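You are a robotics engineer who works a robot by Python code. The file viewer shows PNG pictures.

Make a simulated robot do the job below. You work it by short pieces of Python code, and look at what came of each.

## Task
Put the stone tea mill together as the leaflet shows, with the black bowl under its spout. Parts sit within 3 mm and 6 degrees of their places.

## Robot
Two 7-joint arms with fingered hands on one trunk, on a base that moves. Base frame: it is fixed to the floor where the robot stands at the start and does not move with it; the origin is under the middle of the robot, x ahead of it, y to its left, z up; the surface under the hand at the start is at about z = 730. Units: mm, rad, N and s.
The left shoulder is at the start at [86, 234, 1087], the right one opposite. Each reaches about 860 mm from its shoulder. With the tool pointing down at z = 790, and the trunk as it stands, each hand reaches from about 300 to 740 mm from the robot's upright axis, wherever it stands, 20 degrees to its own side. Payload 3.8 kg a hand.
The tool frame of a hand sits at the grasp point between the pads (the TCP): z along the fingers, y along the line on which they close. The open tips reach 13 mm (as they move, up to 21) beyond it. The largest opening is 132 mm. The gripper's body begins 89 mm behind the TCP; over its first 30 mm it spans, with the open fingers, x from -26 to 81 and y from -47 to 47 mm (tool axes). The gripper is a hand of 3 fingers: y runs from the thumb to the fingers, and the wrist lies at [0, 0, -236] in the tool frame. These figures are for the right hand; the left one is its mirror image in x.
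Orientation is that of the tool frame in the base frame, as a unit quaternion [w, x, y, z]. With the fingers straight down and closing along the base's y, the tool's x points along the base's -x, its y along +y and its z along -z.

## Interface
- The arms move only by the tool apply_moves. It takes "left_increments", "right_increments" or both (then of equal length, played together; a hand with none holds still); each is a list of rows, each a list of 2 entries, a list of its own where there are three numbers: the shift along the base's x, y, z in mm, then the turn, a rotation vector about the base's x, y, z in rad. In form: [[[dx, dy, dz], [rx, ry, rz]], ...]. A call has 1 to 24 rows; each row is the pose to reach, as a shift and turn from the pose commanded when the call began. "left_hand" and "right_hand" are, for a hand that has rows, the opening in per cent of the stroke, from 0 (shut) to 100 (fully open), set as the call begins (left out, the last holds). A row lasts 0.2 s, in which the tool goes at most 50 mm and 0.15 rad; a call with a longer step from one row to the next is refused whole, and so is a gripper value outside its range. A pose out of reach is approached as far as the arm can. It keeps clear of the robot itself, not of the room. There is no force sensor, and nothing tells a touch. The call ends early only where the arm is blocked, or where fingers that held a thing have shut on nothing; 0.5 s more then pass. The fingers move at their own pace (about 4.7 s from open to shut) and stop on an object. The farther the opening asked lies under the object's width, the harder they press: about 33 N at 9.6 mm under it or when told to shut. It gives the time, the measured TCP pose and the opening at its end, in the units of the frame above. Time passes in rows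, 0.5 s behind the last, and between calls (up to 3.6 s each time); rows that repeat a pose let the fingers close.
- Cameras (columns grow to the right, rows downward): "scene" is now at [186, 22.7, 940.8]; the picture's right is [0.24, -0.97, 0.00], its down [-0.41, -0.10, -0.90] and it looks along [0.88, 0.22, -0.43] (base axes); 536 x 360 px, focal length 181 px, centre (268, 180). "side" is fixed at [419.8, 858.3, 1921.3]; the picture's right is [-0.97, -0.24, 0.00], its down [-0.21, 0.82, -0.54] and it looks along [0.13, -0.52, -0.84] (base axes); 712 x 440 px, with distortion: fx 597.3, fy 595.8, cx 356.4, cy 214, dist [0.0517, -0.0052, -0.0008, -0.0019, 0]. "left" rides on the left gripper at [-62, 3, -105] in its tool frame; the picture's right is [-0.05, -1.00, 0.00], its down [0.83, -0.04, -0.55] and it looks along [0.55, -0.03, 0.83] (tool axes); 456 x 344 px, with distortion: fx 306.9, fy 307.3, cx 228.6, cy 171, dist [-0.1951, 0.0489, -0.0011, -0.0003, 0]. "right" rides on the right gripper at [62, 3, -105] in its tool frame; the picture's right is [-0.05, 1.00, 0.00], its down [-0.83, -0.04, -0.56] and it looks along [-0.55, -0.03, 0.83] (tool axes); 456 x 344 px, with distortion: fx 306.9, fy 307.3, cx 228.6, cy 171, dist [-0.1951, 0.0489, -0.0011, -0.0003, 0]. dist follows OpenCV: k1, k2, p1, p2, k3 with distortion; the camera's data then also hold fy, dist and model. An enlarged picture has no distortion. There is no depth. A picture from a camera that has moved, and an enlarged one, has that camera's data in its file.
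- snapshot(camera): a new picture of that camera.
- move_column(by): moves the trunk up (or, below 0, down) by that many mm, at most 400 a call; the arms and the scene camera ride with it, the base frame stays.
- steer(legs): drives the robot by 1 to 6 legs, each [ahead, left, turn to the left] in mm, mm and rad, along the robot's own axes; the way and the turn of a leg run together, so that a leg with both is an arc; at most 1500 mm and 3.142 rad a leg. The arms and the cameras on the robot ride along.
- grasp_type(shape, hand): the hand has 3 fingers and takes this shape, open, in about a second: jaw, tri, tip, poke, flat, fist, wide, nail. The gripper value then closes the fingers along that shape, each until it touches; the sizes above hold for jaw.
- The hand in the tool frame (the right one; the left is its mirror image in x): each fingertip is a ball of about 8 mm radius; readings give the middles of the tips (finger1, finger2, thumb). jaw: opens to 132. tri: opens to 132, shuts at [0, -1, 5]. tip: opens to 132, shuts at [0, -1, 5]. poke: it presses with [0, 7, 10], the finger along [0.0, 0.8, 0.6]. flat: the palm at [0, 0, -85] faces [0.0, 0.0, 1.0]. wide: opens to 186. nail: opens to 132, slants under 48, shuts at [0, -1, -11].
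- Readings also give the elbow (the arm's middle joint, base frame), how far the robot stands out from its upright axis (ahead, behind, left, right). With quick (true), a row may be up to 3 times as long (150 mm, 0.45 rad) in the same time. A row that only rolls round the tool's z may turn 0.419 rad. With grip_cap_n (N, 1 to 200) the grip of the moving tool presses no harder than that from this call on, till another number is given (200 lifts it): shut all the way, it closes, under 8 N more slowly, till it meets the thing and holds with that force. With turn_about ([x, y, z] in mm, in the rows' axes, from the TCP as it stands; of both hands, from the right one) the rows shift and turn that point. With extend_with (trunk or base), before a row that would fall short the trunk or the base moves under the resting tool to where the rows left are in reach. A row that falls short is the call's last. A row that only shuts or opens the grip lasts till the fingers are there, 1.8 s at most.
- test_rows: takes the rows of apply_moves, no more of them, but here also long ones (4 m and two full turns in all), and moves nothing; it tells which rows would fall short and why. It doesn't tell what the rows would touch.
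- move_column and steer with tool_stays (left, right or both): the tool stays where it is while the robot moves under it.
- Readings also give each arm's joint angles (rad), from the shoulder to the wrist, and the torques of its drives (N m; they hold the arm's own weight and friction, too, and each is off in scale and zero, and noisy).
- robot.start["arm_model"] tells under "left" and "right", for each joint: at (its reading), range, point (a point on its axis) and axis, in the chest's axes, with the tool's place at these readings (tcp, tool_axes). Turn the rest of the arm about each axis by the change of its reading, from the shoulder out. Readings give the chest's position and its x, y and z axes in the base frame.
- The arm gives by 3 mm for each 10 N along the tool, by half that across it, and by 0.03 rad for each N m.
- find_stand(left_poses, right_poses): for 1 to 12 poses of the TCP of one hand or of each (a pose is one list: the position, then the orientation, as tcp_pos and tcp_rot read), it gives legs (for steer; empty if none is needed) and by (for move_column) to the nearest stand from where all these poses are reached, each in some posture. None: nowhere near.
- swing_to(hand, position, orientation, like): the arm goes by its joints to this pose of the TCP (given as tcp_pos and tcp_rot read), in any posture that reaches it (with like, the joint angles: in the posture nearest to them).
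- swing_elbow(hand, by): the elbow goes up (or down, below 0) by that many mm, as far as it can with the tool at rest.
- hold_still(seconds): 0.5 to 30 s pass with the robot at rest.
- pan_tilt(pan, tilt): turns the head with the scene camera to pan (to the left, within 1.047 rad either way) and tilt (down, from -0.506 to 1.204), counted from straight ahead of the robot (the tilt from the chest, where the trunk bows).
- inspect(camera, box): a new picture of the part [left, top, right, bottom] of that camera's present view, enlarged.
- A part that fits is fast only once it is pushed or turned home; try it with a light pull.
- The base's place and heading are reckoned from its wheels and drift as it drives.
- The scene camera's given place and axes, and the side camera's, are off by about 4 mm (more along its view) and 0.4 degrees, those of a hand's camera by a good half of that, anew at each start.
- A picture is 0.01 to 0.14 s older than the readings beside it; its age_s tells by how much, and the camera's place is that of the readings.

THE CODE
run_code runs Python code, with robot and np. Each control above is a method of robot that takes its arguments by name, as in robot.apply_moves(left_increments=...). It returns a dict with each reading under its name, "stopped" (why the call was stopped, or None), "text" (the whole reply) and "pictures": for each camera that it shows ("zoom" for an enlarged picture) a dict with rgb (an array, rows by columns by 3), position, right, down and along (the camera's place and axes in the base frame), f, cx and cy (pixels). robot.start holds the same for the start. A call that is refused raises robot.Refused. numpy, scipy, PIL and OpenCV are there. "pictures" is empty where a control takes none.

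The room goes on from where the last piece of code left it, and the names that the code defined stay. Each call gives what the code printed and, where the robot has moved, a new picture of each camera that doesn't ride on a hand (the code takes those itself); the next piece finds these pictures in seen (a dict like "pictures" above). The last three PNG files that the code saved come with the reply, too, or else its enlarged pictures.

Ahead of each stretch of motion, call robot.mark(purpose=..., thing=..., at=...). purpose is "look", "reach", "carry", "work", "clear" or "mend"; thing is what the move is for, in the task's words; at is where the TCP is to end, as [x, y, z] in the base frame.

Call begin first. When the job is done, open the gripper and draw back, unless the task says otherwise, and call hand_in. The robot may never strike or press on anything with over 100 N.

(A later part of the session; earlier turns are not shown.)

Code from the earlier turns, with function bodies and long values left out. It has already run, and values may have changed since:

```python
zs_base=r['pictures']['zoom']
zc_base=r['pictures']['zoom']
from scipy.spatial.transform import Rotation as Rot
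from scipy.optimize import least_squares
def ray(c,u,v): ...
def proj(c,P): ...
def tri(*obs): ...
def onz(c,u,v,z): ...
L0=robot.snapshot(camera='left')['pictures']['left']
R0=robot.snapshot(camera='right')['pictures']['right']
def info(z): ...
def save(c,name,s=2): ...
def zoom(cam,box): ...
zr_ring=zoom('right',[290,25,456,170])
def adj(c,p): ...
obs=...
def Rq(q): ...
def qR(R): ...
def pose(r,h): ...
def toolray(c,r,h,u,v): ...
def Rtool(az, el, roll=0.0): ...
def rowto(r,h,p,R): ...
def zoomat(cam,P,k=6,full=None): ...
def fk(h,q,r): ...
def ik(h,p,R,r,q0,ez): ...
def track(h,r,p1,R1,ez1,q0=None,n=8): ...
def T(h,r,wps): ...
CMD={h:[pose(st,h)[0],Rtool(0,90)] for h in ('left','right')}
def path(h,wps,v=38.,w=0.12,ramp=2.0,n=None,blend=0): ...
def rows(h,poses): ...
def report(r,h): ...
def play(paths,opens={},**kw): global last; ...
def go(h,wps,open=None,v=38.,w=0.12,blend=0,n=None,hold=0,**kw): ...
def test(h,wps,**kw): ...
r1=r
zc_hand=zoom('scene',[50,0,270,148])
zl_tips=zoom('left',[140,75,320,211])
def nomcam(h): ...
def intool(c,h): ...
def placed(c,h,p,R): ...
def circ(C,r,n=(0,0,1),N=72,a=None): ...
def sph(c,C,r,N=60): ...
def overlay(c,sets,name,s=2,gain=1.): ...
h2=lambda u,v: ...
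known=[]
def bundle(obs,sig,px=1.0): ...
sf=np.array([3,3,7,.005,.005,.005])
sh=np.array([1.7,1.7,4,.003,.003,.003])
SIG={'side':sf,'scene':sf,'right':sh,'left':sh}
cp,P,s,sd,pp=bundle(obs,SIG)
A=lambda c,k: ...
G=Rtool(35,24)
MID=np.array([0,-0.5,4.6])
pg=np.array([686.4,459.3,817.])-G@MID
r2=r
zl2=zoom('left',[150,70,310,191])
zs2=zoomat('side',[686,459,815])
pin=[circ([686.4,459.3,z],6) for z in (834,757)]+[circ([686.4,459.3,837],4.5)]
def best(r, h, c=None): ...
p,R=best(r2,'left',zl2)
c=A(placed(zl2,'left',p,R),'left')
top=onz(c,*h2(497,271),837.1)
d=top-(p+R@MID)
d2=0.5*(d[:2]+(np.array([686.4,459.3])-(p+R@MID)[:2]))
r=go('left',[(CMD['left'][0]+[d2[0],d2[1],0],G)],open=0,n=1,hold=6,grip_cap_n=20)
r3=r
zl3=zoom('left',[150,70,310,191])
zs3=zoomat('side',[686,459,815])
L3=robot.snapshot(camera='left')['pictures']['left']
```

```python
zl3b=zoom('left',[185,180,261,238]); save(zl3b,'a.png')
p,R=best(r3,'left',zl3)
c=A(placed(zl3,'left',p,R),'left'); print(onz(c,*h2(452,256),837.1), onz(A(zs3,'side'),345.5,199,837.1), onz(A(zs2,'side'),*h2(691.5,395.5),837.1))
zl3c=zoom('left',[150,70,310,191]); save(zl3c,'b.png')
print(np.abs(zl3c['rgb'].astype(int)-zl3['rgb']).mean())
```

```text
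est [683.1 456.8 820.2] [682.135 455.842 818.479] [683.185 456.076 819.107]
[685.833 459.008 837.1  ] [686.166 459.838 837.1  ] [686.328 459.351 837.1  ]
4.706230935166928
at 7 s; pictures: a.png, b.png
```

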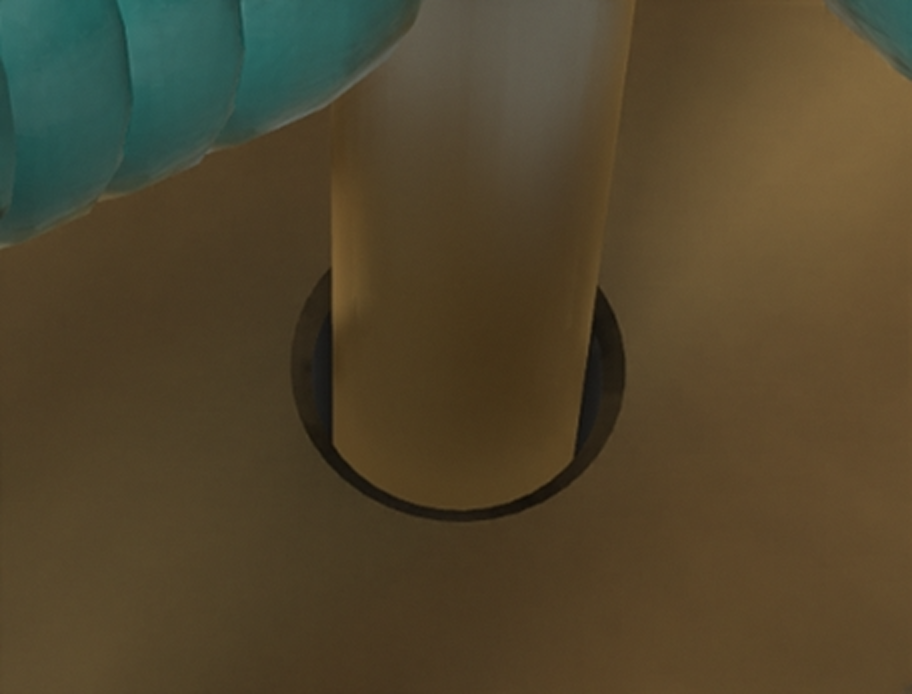

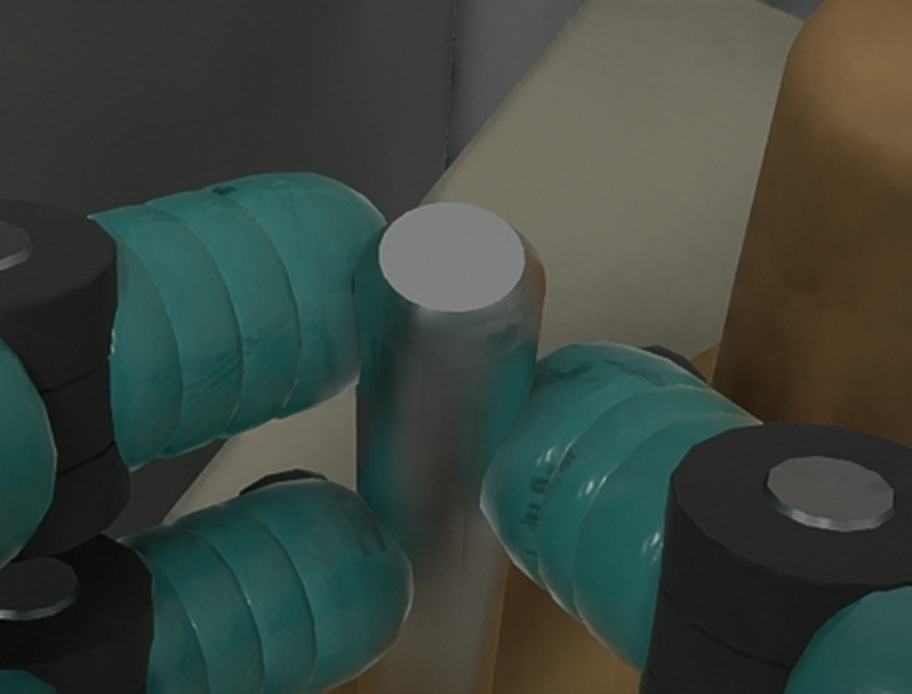

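```python
pin_t=R.T@(np.array([686.1,459.5,817.])-p); pin_ax=R.T@np.array([0,0,1.]); print(pin_t,pin_ax)
G2=Rtool(-10,24); tgt=np.array([521.8,323.0,922.])-G2@pin_t+[0.6,0.5,0]
up=CMD['left'][0]+[0,0,100]
print(test('left',[(up,G),(tgt,G2),(tgt-[0,0,60],G2)]))
robot.mark(purpose='carry',thing='pin (axle) into the lower stone',at=[float(tgt[0]),float(tgt[1]),880])
r=go('left',[(up,G),(tgt,G2)],v=24,w=0.09,blend=1.5); r4=r
L4=robot.snapshot(camera='left')['pictures']['left']
zl4=zoomat('left',[521.8,323,832],4,L4); zc4=zoomat('scene',[521.8,323,880],4.5); zs4=zoomat('side',[521.8,323,870])
save(zl4,'a.png');save(zc4,'b.png');save(zs4,'c.png')
```

```text
[0.212 0.781 5.093] [-0.914 -0.001 -0.406]
every row is in reach
left t 11.3 stopped None tcp [516.8 321.9 924.5] err [-0.967 -1.624  0.235] rot err [-0.002  0.002  0.001] w 6.6
  q [0.052, 1.56, 0.208, 2.412, -2.796, 0.723, -0.311] elbow [90.1, 565.6, 1060.6] tau [5.51, 7.18, 8.61, 0.5, -0.86, -0.34, 0.02] tips [[-11.8, 10.8, 5.1], [12.3, 8.8, 3.3], [-0.4, -10.9, 4.1]] chest [39.0, 0.5, 1080.4] base [-0.0, -1.7, 0.001]
at 11 s; pictures: scene, side, a.png, b.png, c.png
```

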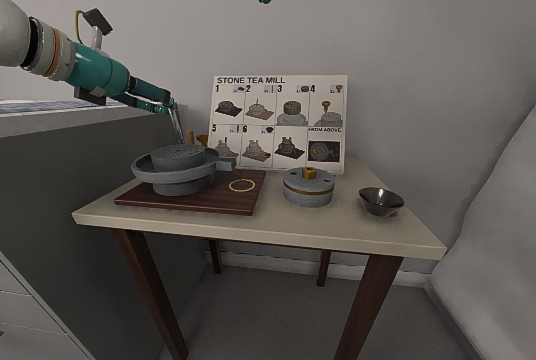

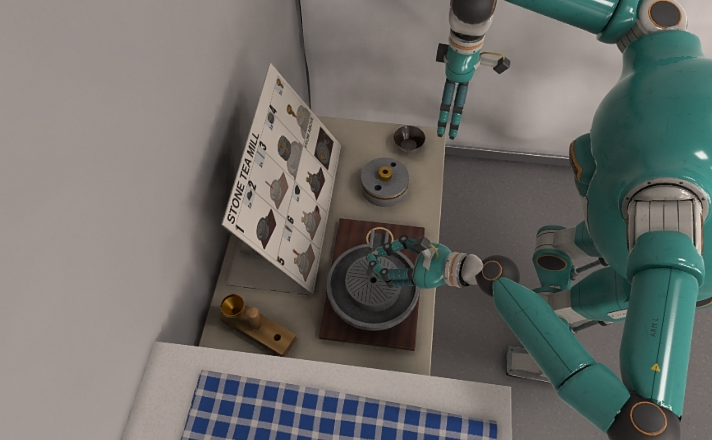

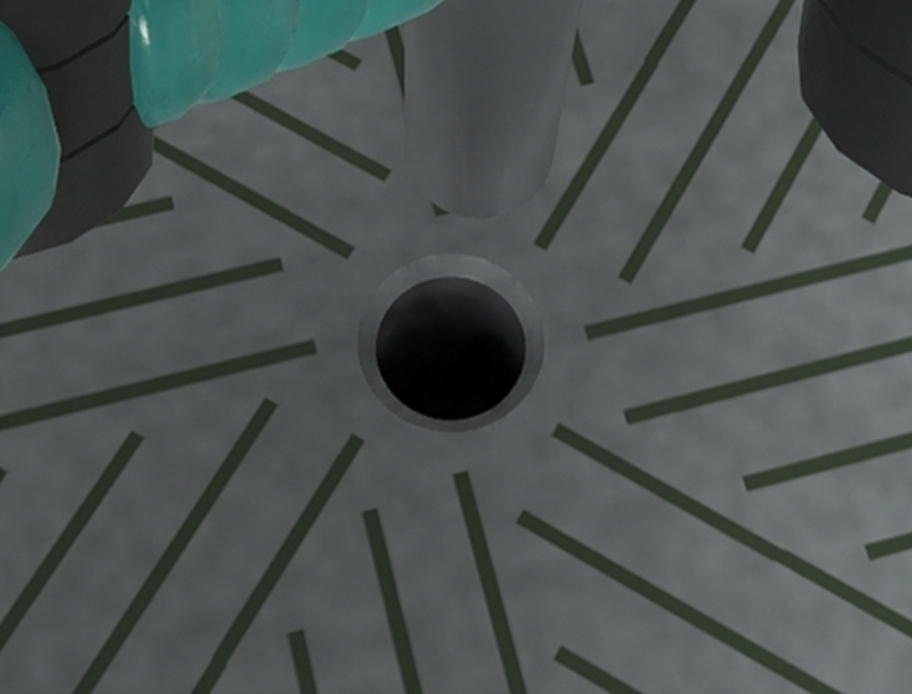

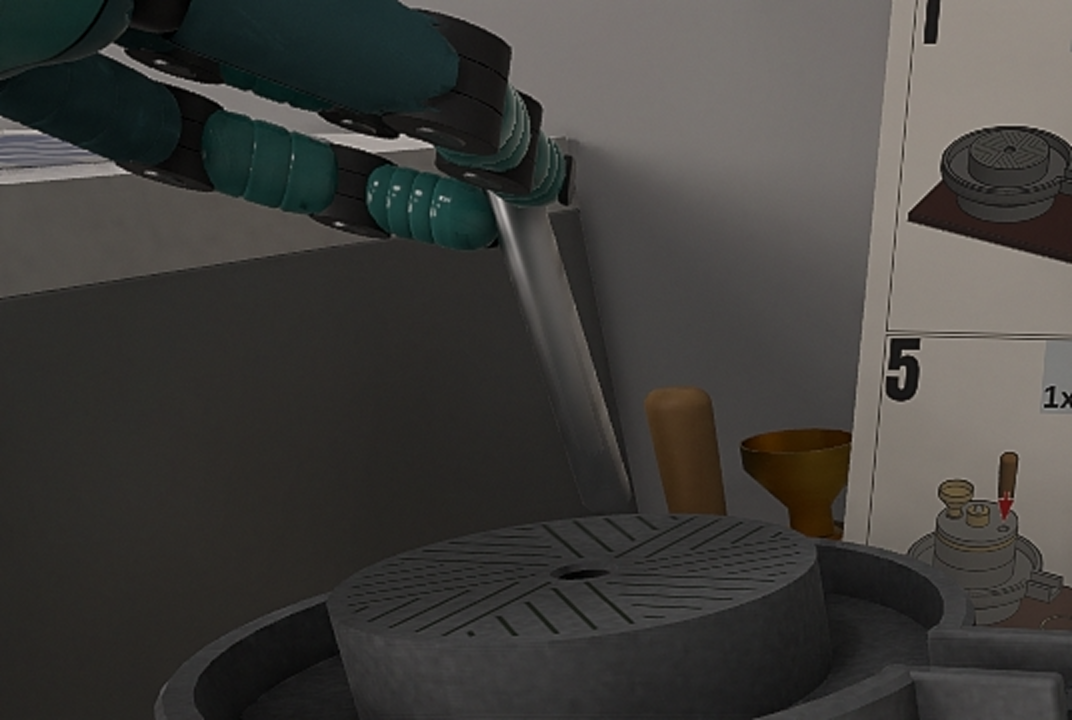

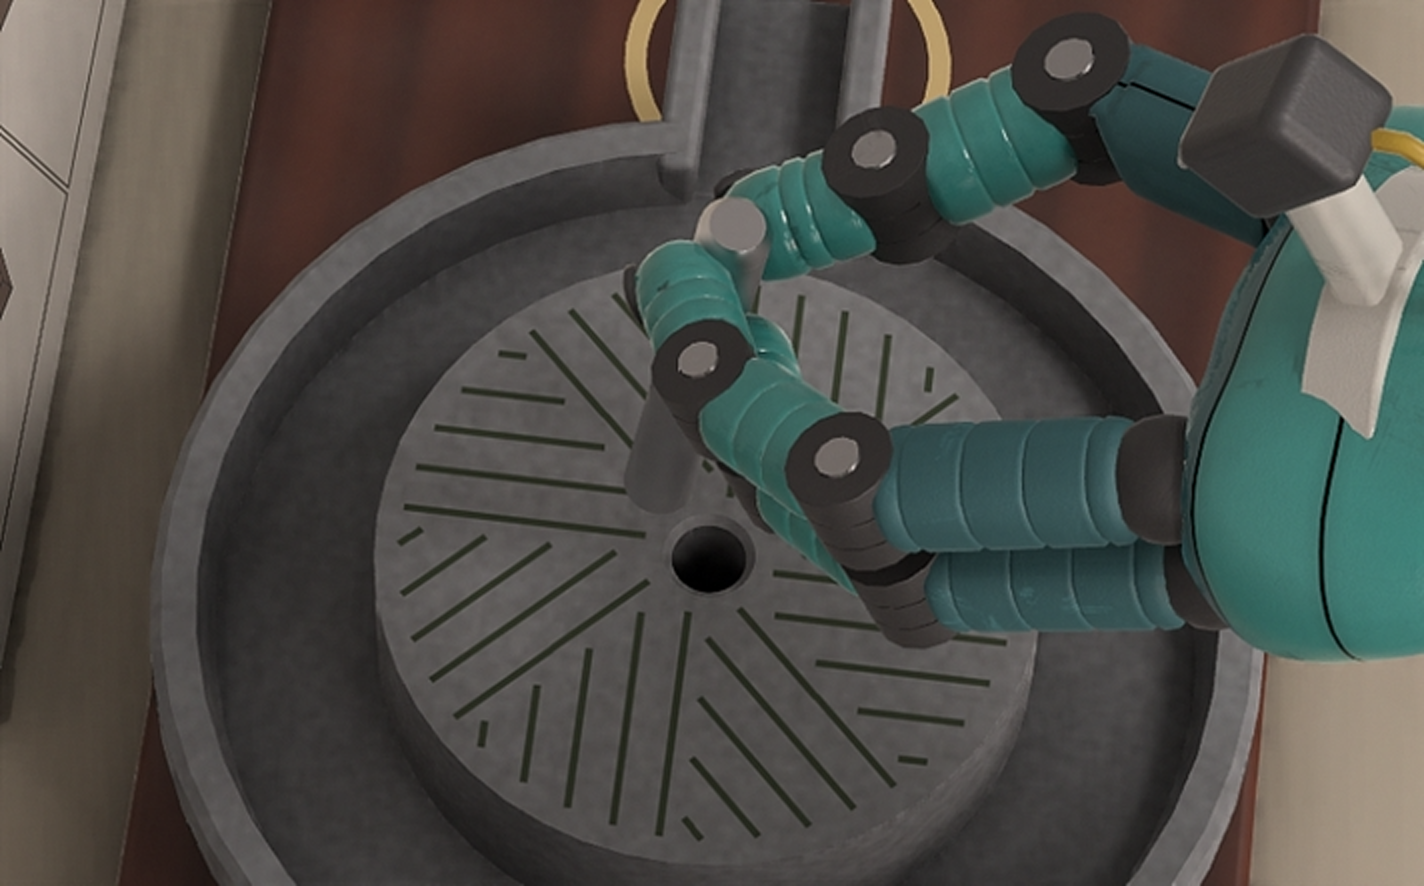

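```python
zl4b=zoomat('left',[521.8,323,832],4,L4); zc4b=zoomat('scene',[521.8,323,880],4.5); zs4b=zoomat('side',[521.8,323,870]); zl4t=zoom('left',[150,70,310,191])
save(np.hstack([zl4b['rgb'],zl4t['rgb']]),'a.png',2);save(zc4b,'b.png');save(zs4b,'c.png')
```

```text
at 11 s; pictures: a.png, b.png, c.png
```

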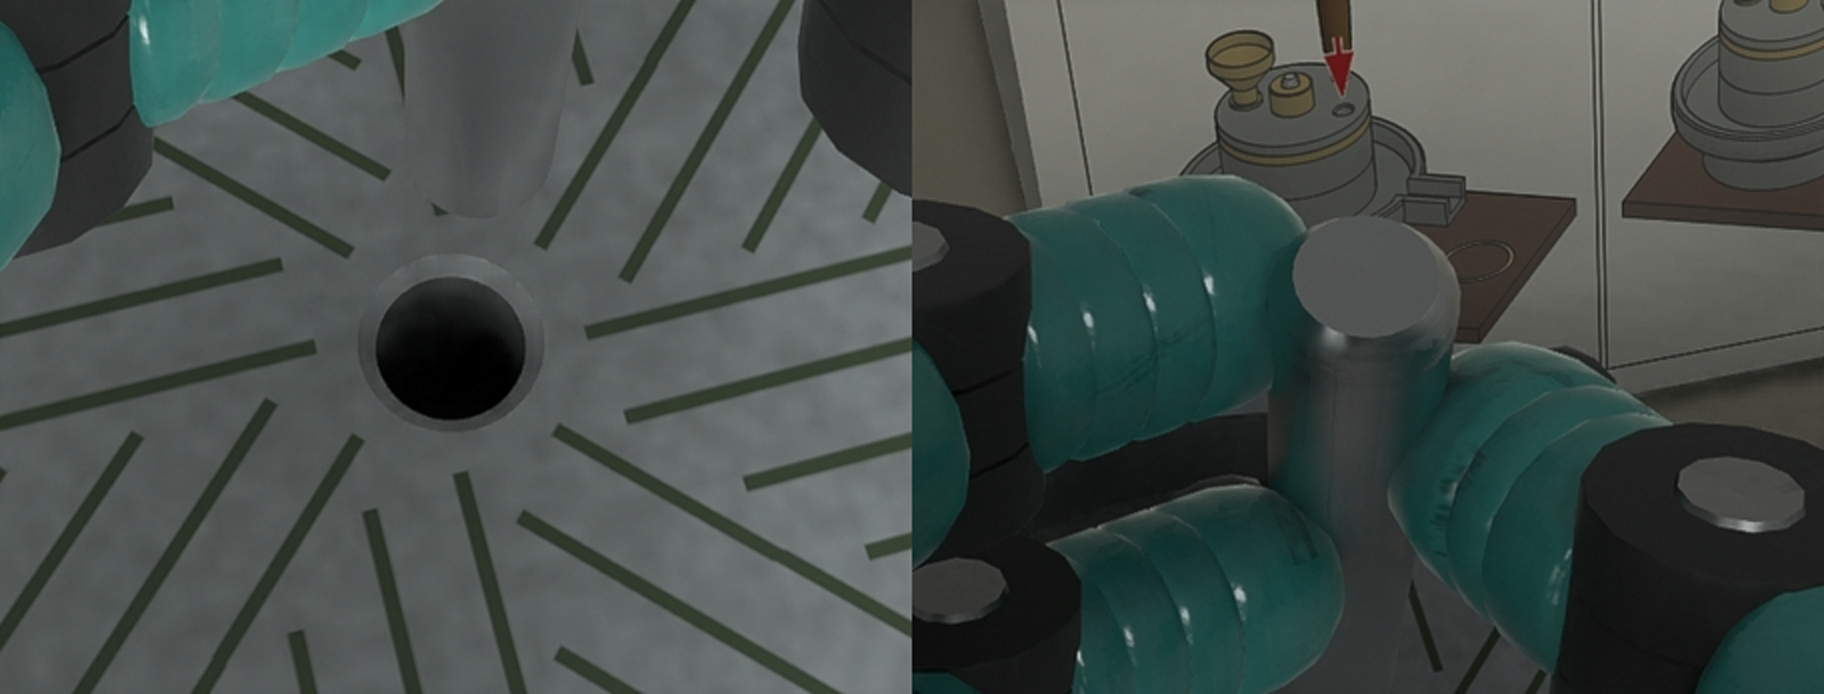

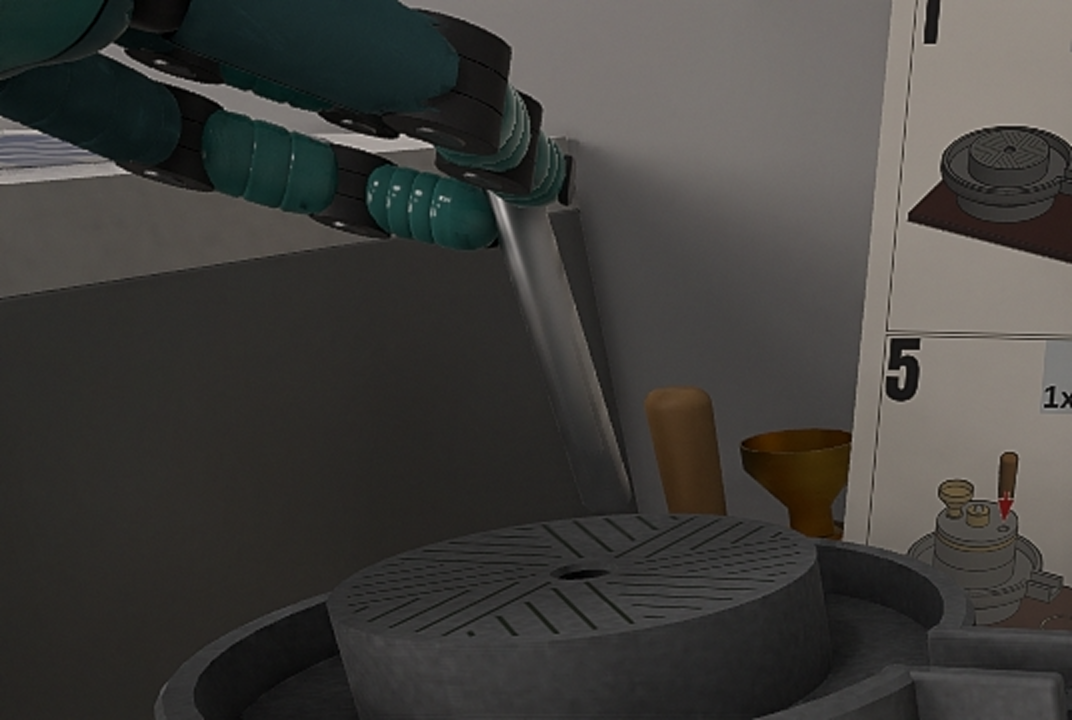

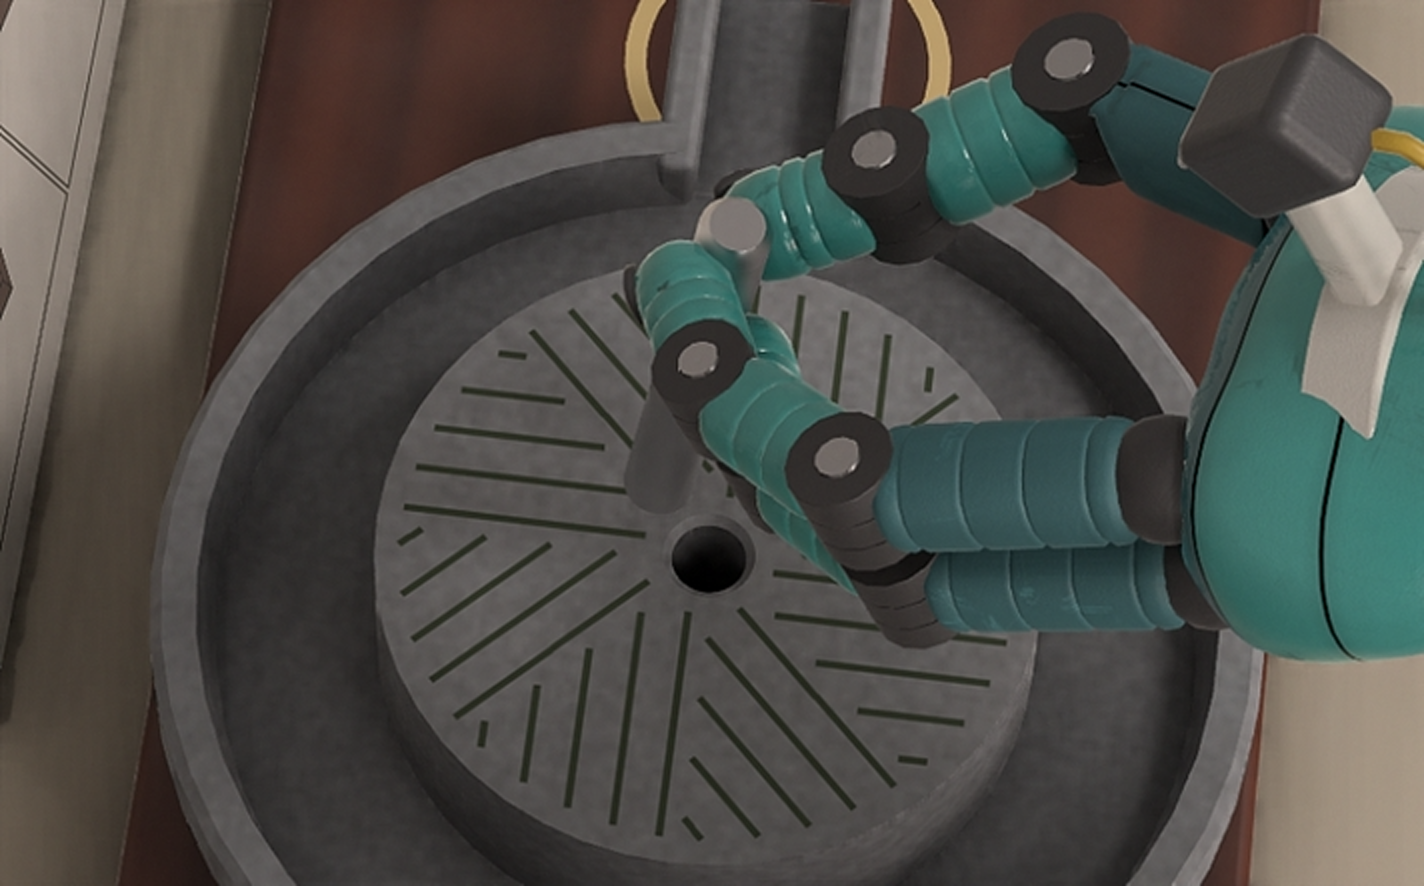

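```python
def local(c,k,Pw,uv):
    c=A(c,k); d=np.array(uv)-proj(c,Pw)[0]; c['cx']=c['cx']+d[0]; c['cy']=c['cy']+d[1]; print(k,'shift px',d); return c
H,e=tri((A(zl4,'left'),*h2(451,343)),(A(zc4,'scene'),*h2(581,572)),(A(zs4,'side'),*h2(709,557))); print(H,e)
cl=local(zl4,'left',H,h2(451,343)); cc=local(zc4,'scene',H,h2(581,572)); cs=local(zs4,'side',H,h2(709,557))
B,e=tri((cl,*h2(480,148)),(cc,*h2(606,495)),(cs,*h2(660,481))); print(B,e)
Tp,e=tri((A(zl4t,'left'),*h2(454,277)),(cs,*h2(735,224))); print(Tp,e)
ax=(Tp-B)/np.linalg.norm(Tp-B); print(ax,np.linalg.norm(Tp-B),np.degrees(np.arccos(ax[2])))
def sil(c,B,ax,L,r,N=25):
    n=np.cross(ax,B-c['position']);n/=np.linalg.norm(n); t=np.linspace(0,L,N)
    return np.vstack([B+np.outer(t,ax)+r*n,B+np.outer(t,ax)-r*n])
def pinsets(c,B,ax): return [circ(B,6,ax,30),sil(c,B,ax,95,6),circ(B-3*ax,4.5,ax,24),circ(H,8,N=30),circ(H,56.5)]
for nm,c in (('a.png',cl),('b.png',cc),('c.png',cs)): overlay(c,pinsets(c,B,ax),nm,gain=1.7)
```

```text
[522.431 323.106 826.805] [0.53, 0.18, 0.42]
left shift px [-0.52  -3.131]
scene shift px [-0.069  0.35 ]
side shift px [1.225 0.175]
[532.178 319.658 844.34 ] [0.29, 0.5, 0.21]
[521.046 321.675 941.121] [0.09, 0.09]
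[-0.114  0.021  0.993] 97.44056754259367 6.667764770022889
at 11 s; pictures: a.png, b.png, c.png
```

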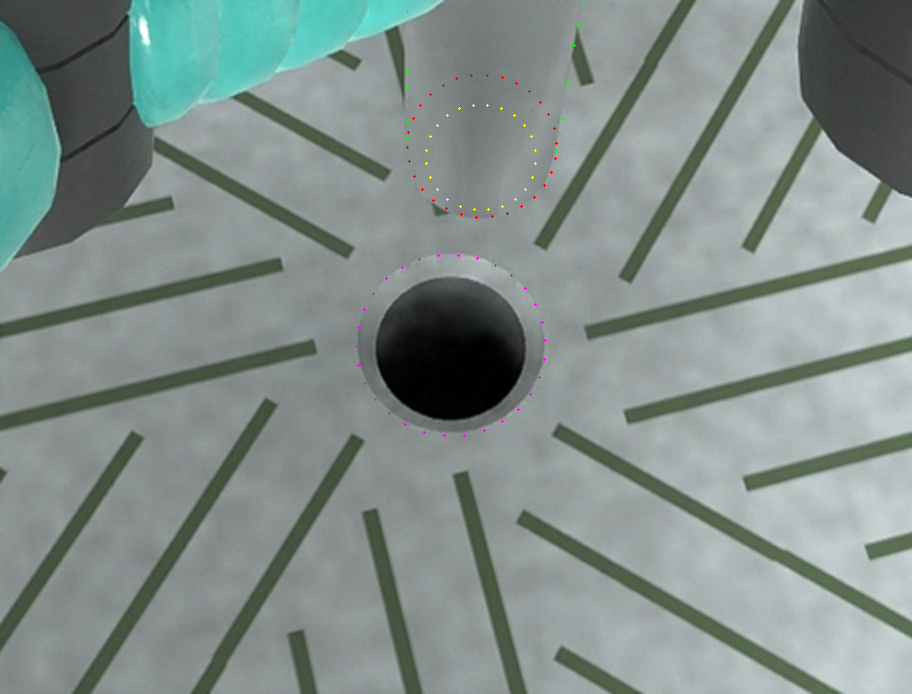

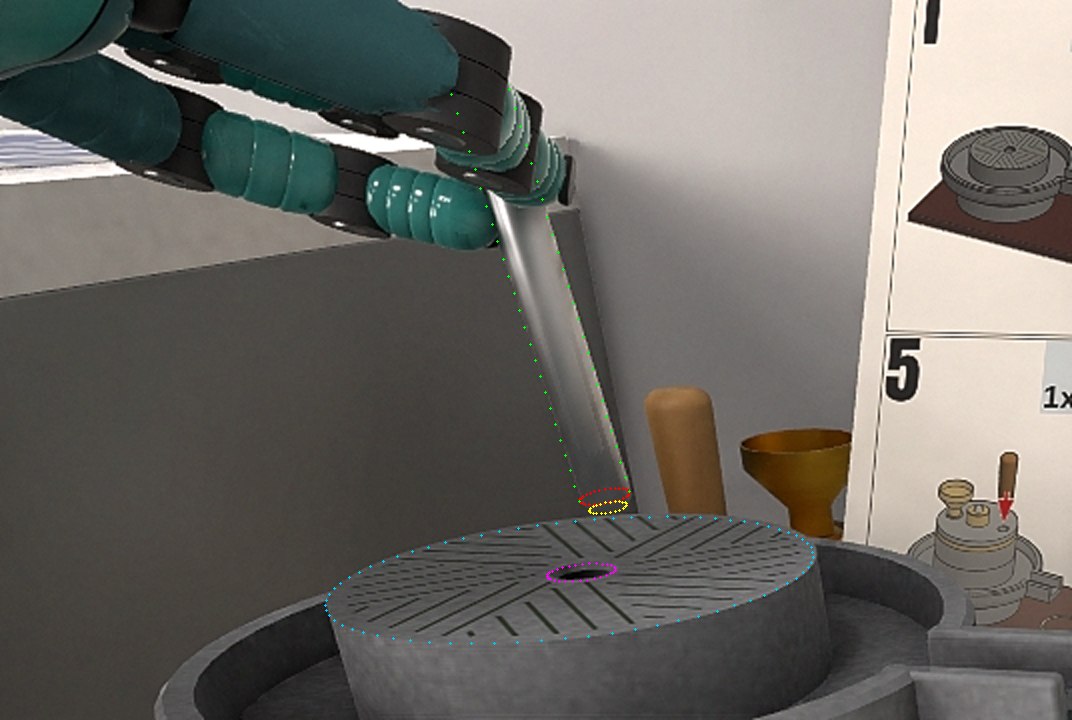

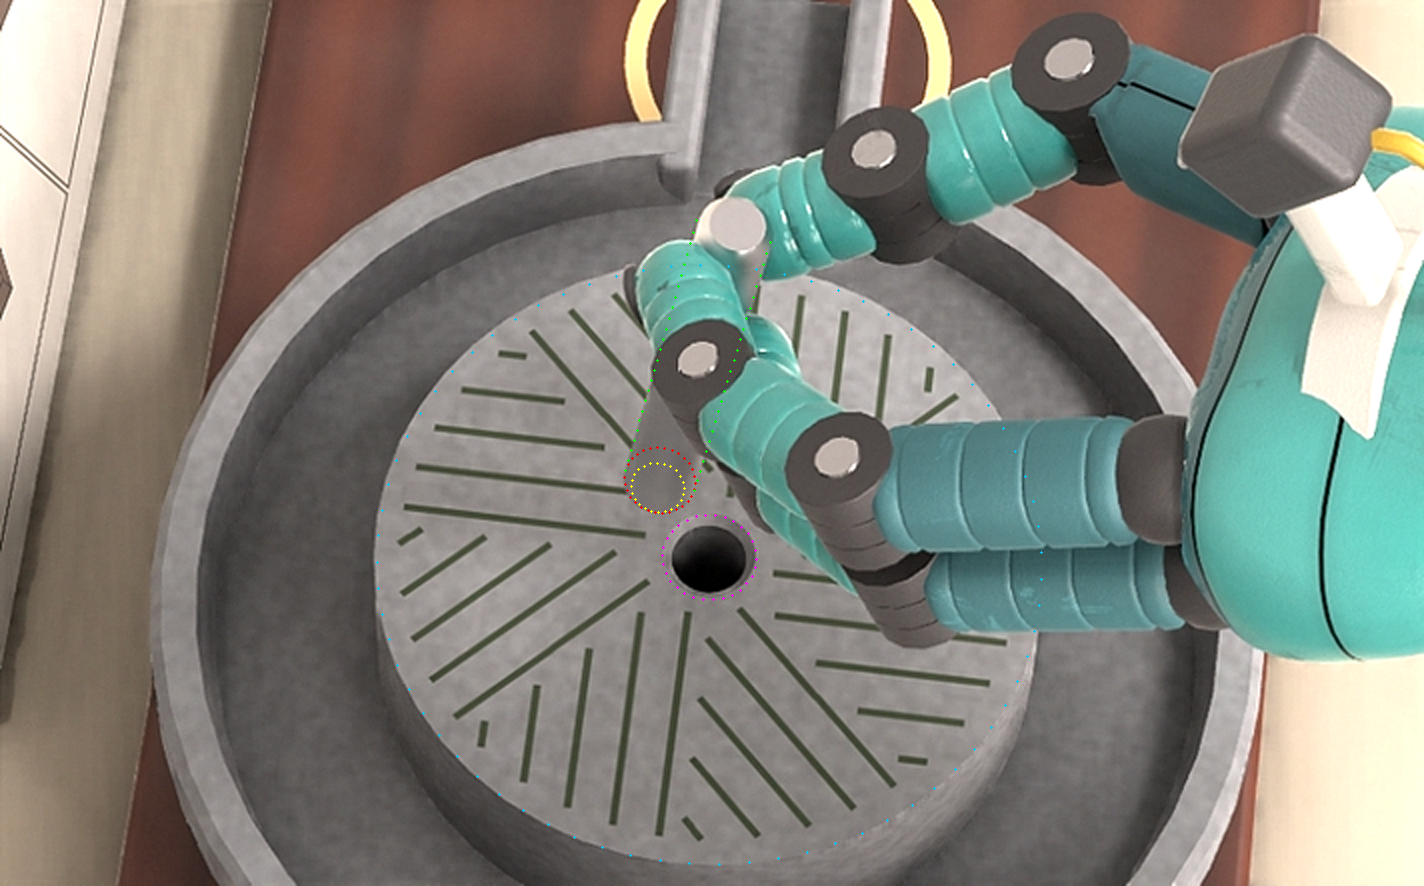

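```python
def align(h,pm,B,ax,Bt,extra=np.eye(3)):
    # new commanded pose that brings the held point B (axis ax) to Bt with the axis upright
    rv=np.cross(ax,[0,0,1.]); dR=extra@Rot.from_rotvec(rv/max(np.linalg.norm(rv),1e-9)*np.arccos(np.clip(ax[2],-1,1))).as_matrix()
    pn=np.array(Bt)+dR@(pm-B); return CMD[h][0]+(pn-pm), dR@CMD[h][1]
p4,R4=best(r4,'left',zl4); B4,T4,ax4=B,Tp,ax
pn,Rn=align('left',p4,B,ax,H+[0,0,7.5]); print(pn-CMD['left'][0], test('left',[(pn,Rn),(pn-[0,0,42],Rn)]))
r=go('left',[(pn,Rn)],n=3,open=0,grip_cap_n=10); r5=r
zl5=zoomat('left',H+[0,0,5],4); zc5=zoomat('scene',H+[0,0,40],6); zs5=zoomat('side',H+[0,0,40]); zl5t=zoom('left',[150,70,310,191])
br=lambda im,g=1.7: np.clip(im*float(g),0,255).astype(np.uint8)
save(br(np.hstack([zl5['rgb'],zl5t['rgb']])),'a.png',2);save(br(zc5['rgb']),'b.png');save(br(zs5['rgb']),'c.png')
```

```text
est [516.8 321.9 924.5] [516.74  322.825 923.719] [517.1   322.168 924.745]
[-0.506  1.774 -8.773] every row is in reach
left t 12.4 stopped None tcp [517.1 325.2 914.6] err [-0.162 -0.098 -0.892] rot err [-0.004  0.001  0.002] w 6.7
  q [0.051, 1.66, 0.241, 2.382, -2.59, 0.733, -0.368] elbow [105.0, 562.9, 1089.3] tau [5.12, 7.62, 9.12, -0.08, -0.64, -0.5, 0.02] tips [[-11.8, 10.8, 5.1], [12.3, 8.8, 3.3], [0.1, -10.9, 3.9]] chest [40.1, -0.8, 1079.3] base [-0.0, -1.7, 0.001]
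at 12 s; pictures: scene, side, a.png, b.png, c.png
```

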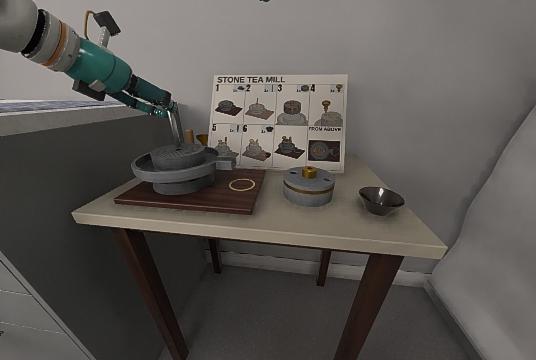

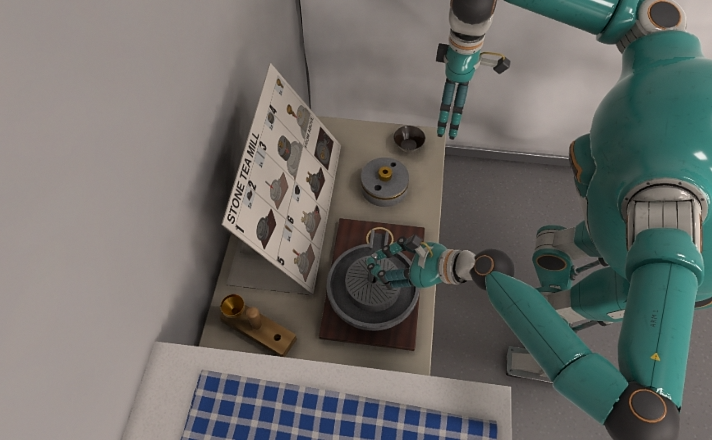

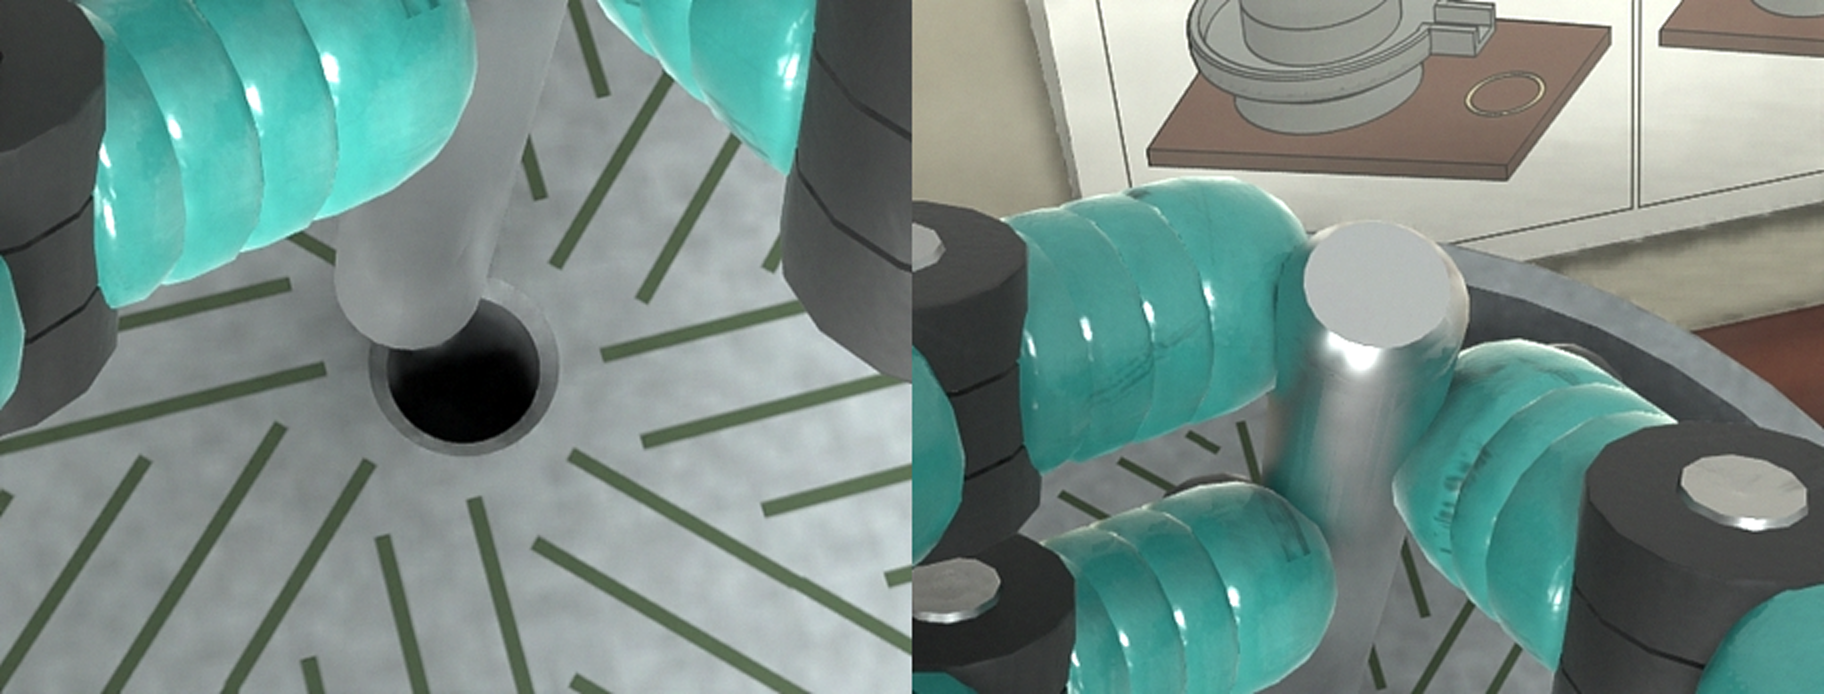

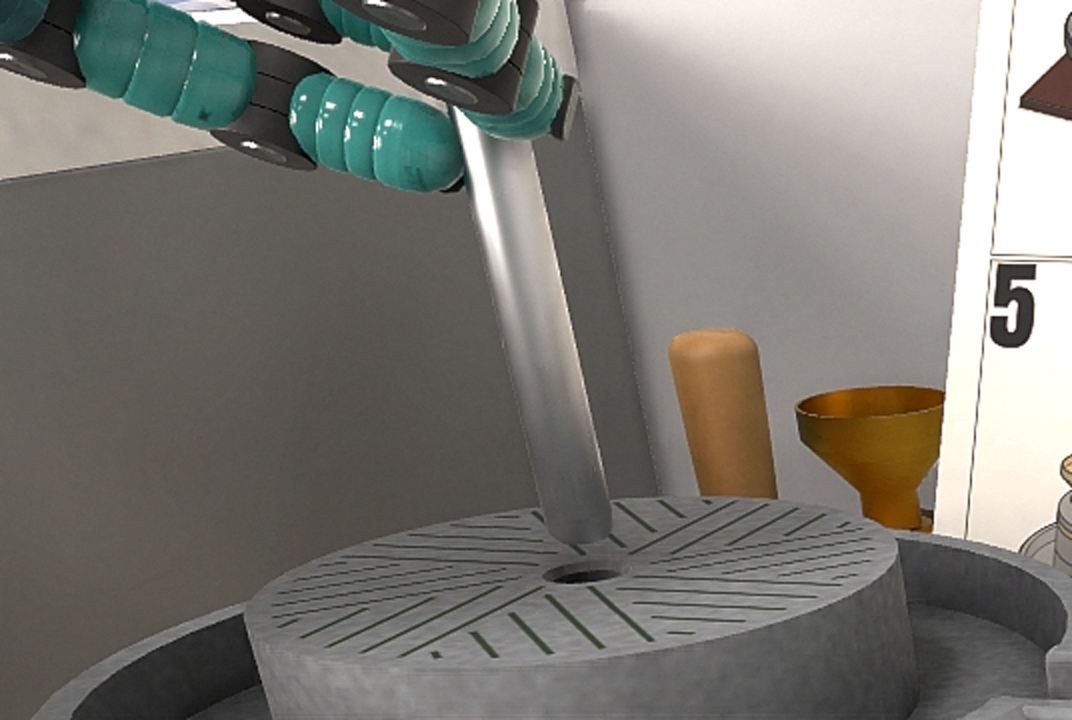

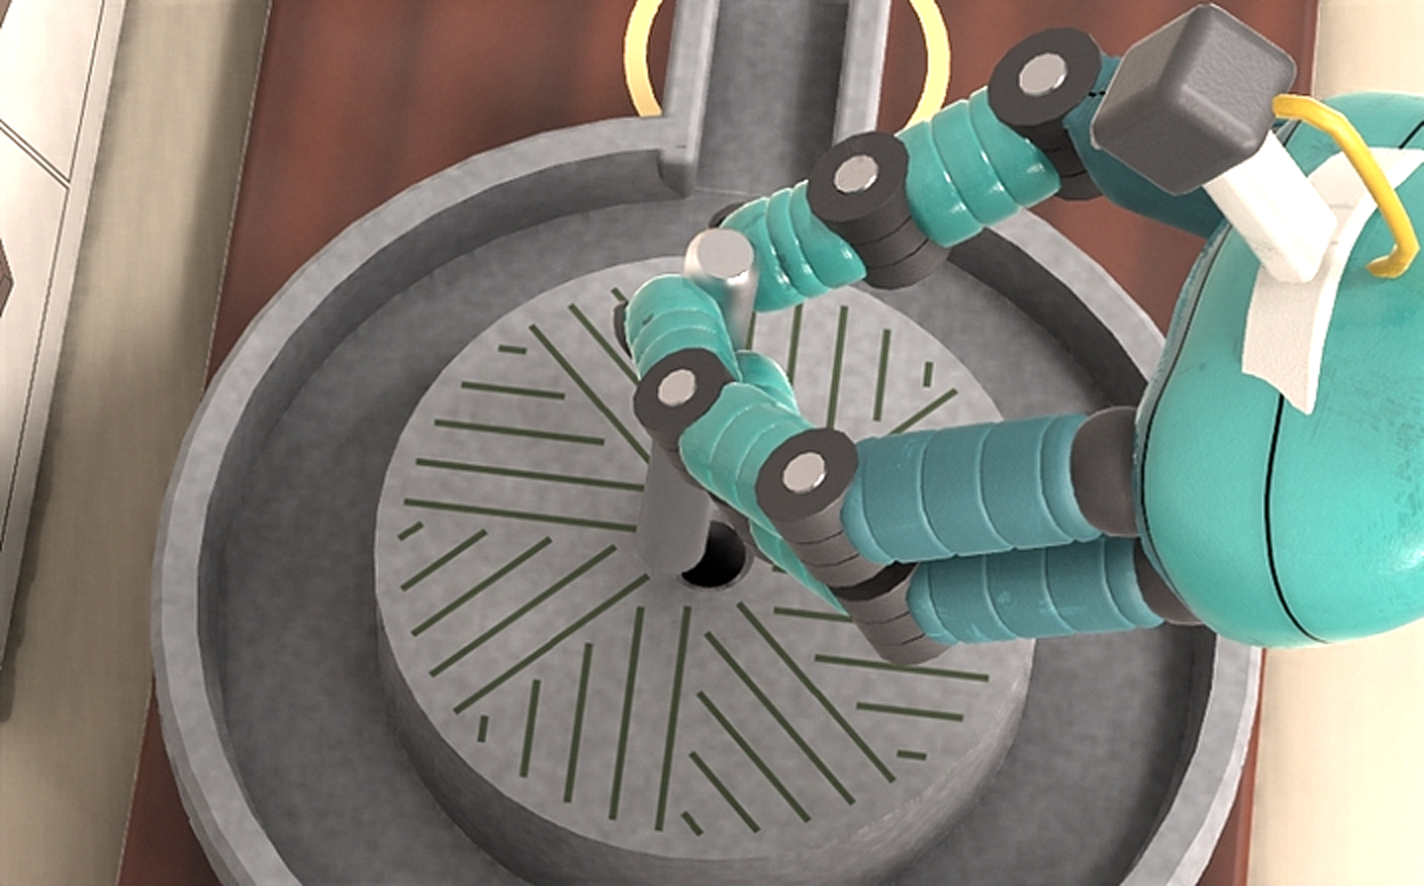

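```python
cl=local(zl5,'left',H,h2(464.5,365)); cc=local(zc5,'scene',H,h2(587,572)); cs=local(zs5,'side',H,h2(709,551.5))
B,e=tri((cl,*h2(410,277)),(cc,*h2(576,519)),(cs,*h2(671,543))); print(B,e,B-H)
Tp,e=tri((A(zl5t,'left'),*h2(1378-912,284)),(cs,*h2(724,254))); print(Tp,e)
ax=(Tp-B)/np.linalg.norm(Tp-B); print(ax,np.linalg.norm(Tp-B),np.degrees(np.arccos(ax[2])))
p5,R5=best(r5,'left',zl5); B5,T5,ax5=B,Tp,ax
for p_,R_,B_,T_,a_ in ((p4,R4,B4,T4,ax4),(p5,R5,B5,T5,ax5)):
    a=R_.T@a_; t=R_.T@(T_-p_); print(a,np.degrees(np.arctan2(-a[2],-a[0])),np.degrees(np.arcsin(a[1])),t,t-a*t[0]/a[0])
zl5u=zoom('left',[150,70,310,191]); zl5b=zoomat('left',H+[0,0,5],4)
save(br(np.hstack([zl5b['rgb'],zl5u['rgb']])),'a.png',2)
```

```text
left shift px [3.511 0.795]
scene shift px [ 1.579 -0.285]
side shift px [1.178 0.434]
[527.793 327.314 835.471] [0.37, 0.32, 0.42] [5.361 4.208 8.666]
[522.4   322.524 930.908] [0.05, 0.05]
[-0.056 -0.05   0.997] 95.70955499811409 4.3219893985726054
  est [517.1 325.2 914.6] [517.284 323.975 915.359] [516.701 323.908 916.08 ]
[-0.86  -0.002 -0.51 ] 30.680630121002768 -0.10673814524674208 [-17.059   0.066  -2.991] [0.    0.103 7.131]
[-0.833 -0.062 -0.549] 33.403731419271786 -3.5610312148409347 [-16.241  -0.93   -3.125] [0.    0.28  7.585]
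at 12 s; pictures: a.png
```

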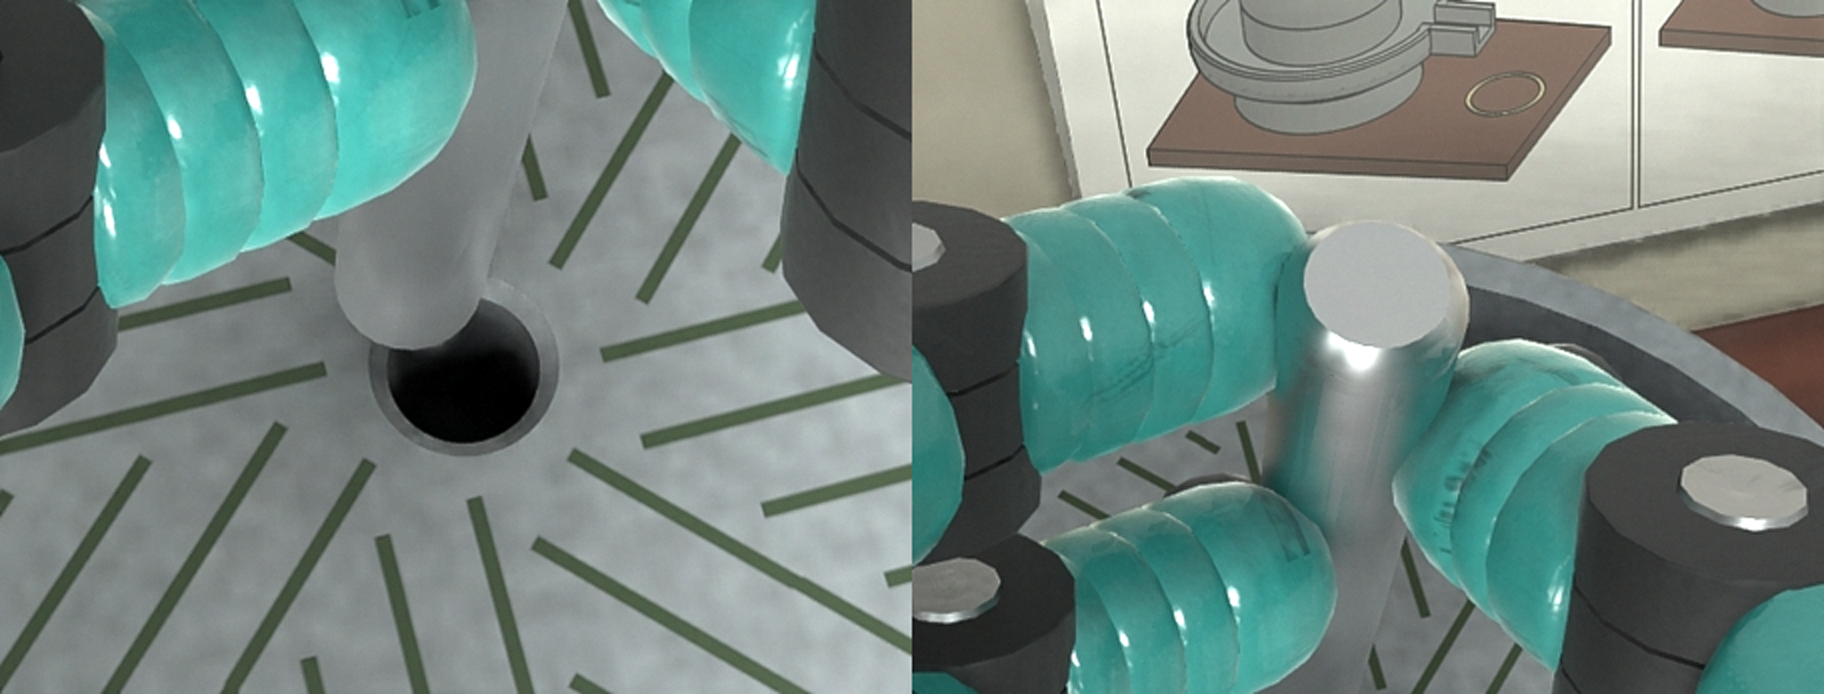

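```python
gp=T5-ax5*19.5; dl=Rot.from_rotvec(-R5[:,1]*np.radians(0.65)).as_matrix()
Bq=gp+dl@(B5-gp); axq=dl@ax5; print(Bq-B5)
pn,Rn=align('left',p5,Bq,axq,H+[0,0,3.0])   # foot level with the stone's top
dR=Rot.from_matrix(Rn@CMD['left'][1].T).as_rotvec(); Rh=Rot.from_rotvec(0.7*dR).as_matrix()
p1=CMD['left'][0]+(H+[0,0,3+3.0]+Rh@(p5-Bq)-p5)
ps=[(p1,Rh@CMD['left'][1])]+[(pn-[0,0,d],Rn) for d in (1,6,14,21)]
print(rows('left',ps)); print(robot.test_rows(left_increments=rows('left',ps))['text'])
r=play({'left':ps}); r6=r
zl6=zoomat('left',H+[0,0,5],4); zc6=zoomat('scene',H+[0,0,40],6); zs6=zoomat('side',H+[0,0,40]); zl6t=zoom('left',[150,70,310,191])
save(br(np.hstack([zl6['rgb'],zl6t['rgb']])),'a.png',2);save(br(zc6['rgb']),'b.png');save(br(zs6['rgb']),'c.png')
```

```text
[ 0.849 -0.149  0.045]
[[[-2.4216975593253665, -1.3589672767073466, -2.202260468537361], [-0.03370492014412781, 0.047293069345048226, -1.6814583714379754e-18]], [[-0.791897369713638, -0.19743798705678728, -6.067056657659805], [-0.04814988592018259, 0.06756152763578317, 3.2563407822325857e-18]], [[-0.791897369713638, -0.19743798705678728, -11.067056657659805], [-0.04814988592018259, 0.06756152763578317, 3.2563407822325857e-18]], [[-0.791897369713638, -0.19743798705678728, -19.067056657659805], [-0.04814988592018259, 0.06756152763578317, 3.2563407822325857e-18]], [[-0.791897369713638, -0.19743798705678728, -26.067056657659805], [-0.04814988592018259, 0.06756152763578317, 3.2563407822325857e-18]]]
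every row is in reach
left fingertips at the last pose, as now bent (base frame): [[529.0, 334.0, 896.0], [514.0, 333.0, 877.0], [518.0, 313.0, 888.0]]
left t 13.8 stopped None tcp [515.7 324.2 889.7] err [-0.77  -0.901  0.275] rot err [-0.004 -0.001 -0.001] w 5.8
  q [0.108, 1.672, 0.127, 2.344, -2.562, 0.679, -0.349] elbow [110.6, 560.8, 1087.8] tau [5.55, 7.42, 9.24, -0.02, -0.68, -0.52, -0.09] tips [[-11.8, 10.8, 5.1], [12.8, 8.3, 4.3], [0.1, -10.9, 3.9]] chest [40.1, -0.9, 1079.3] base [-0.0, -1.7, 0.001]
at 14 s; pictures: scene, side, a.png, b.png, c.png
```

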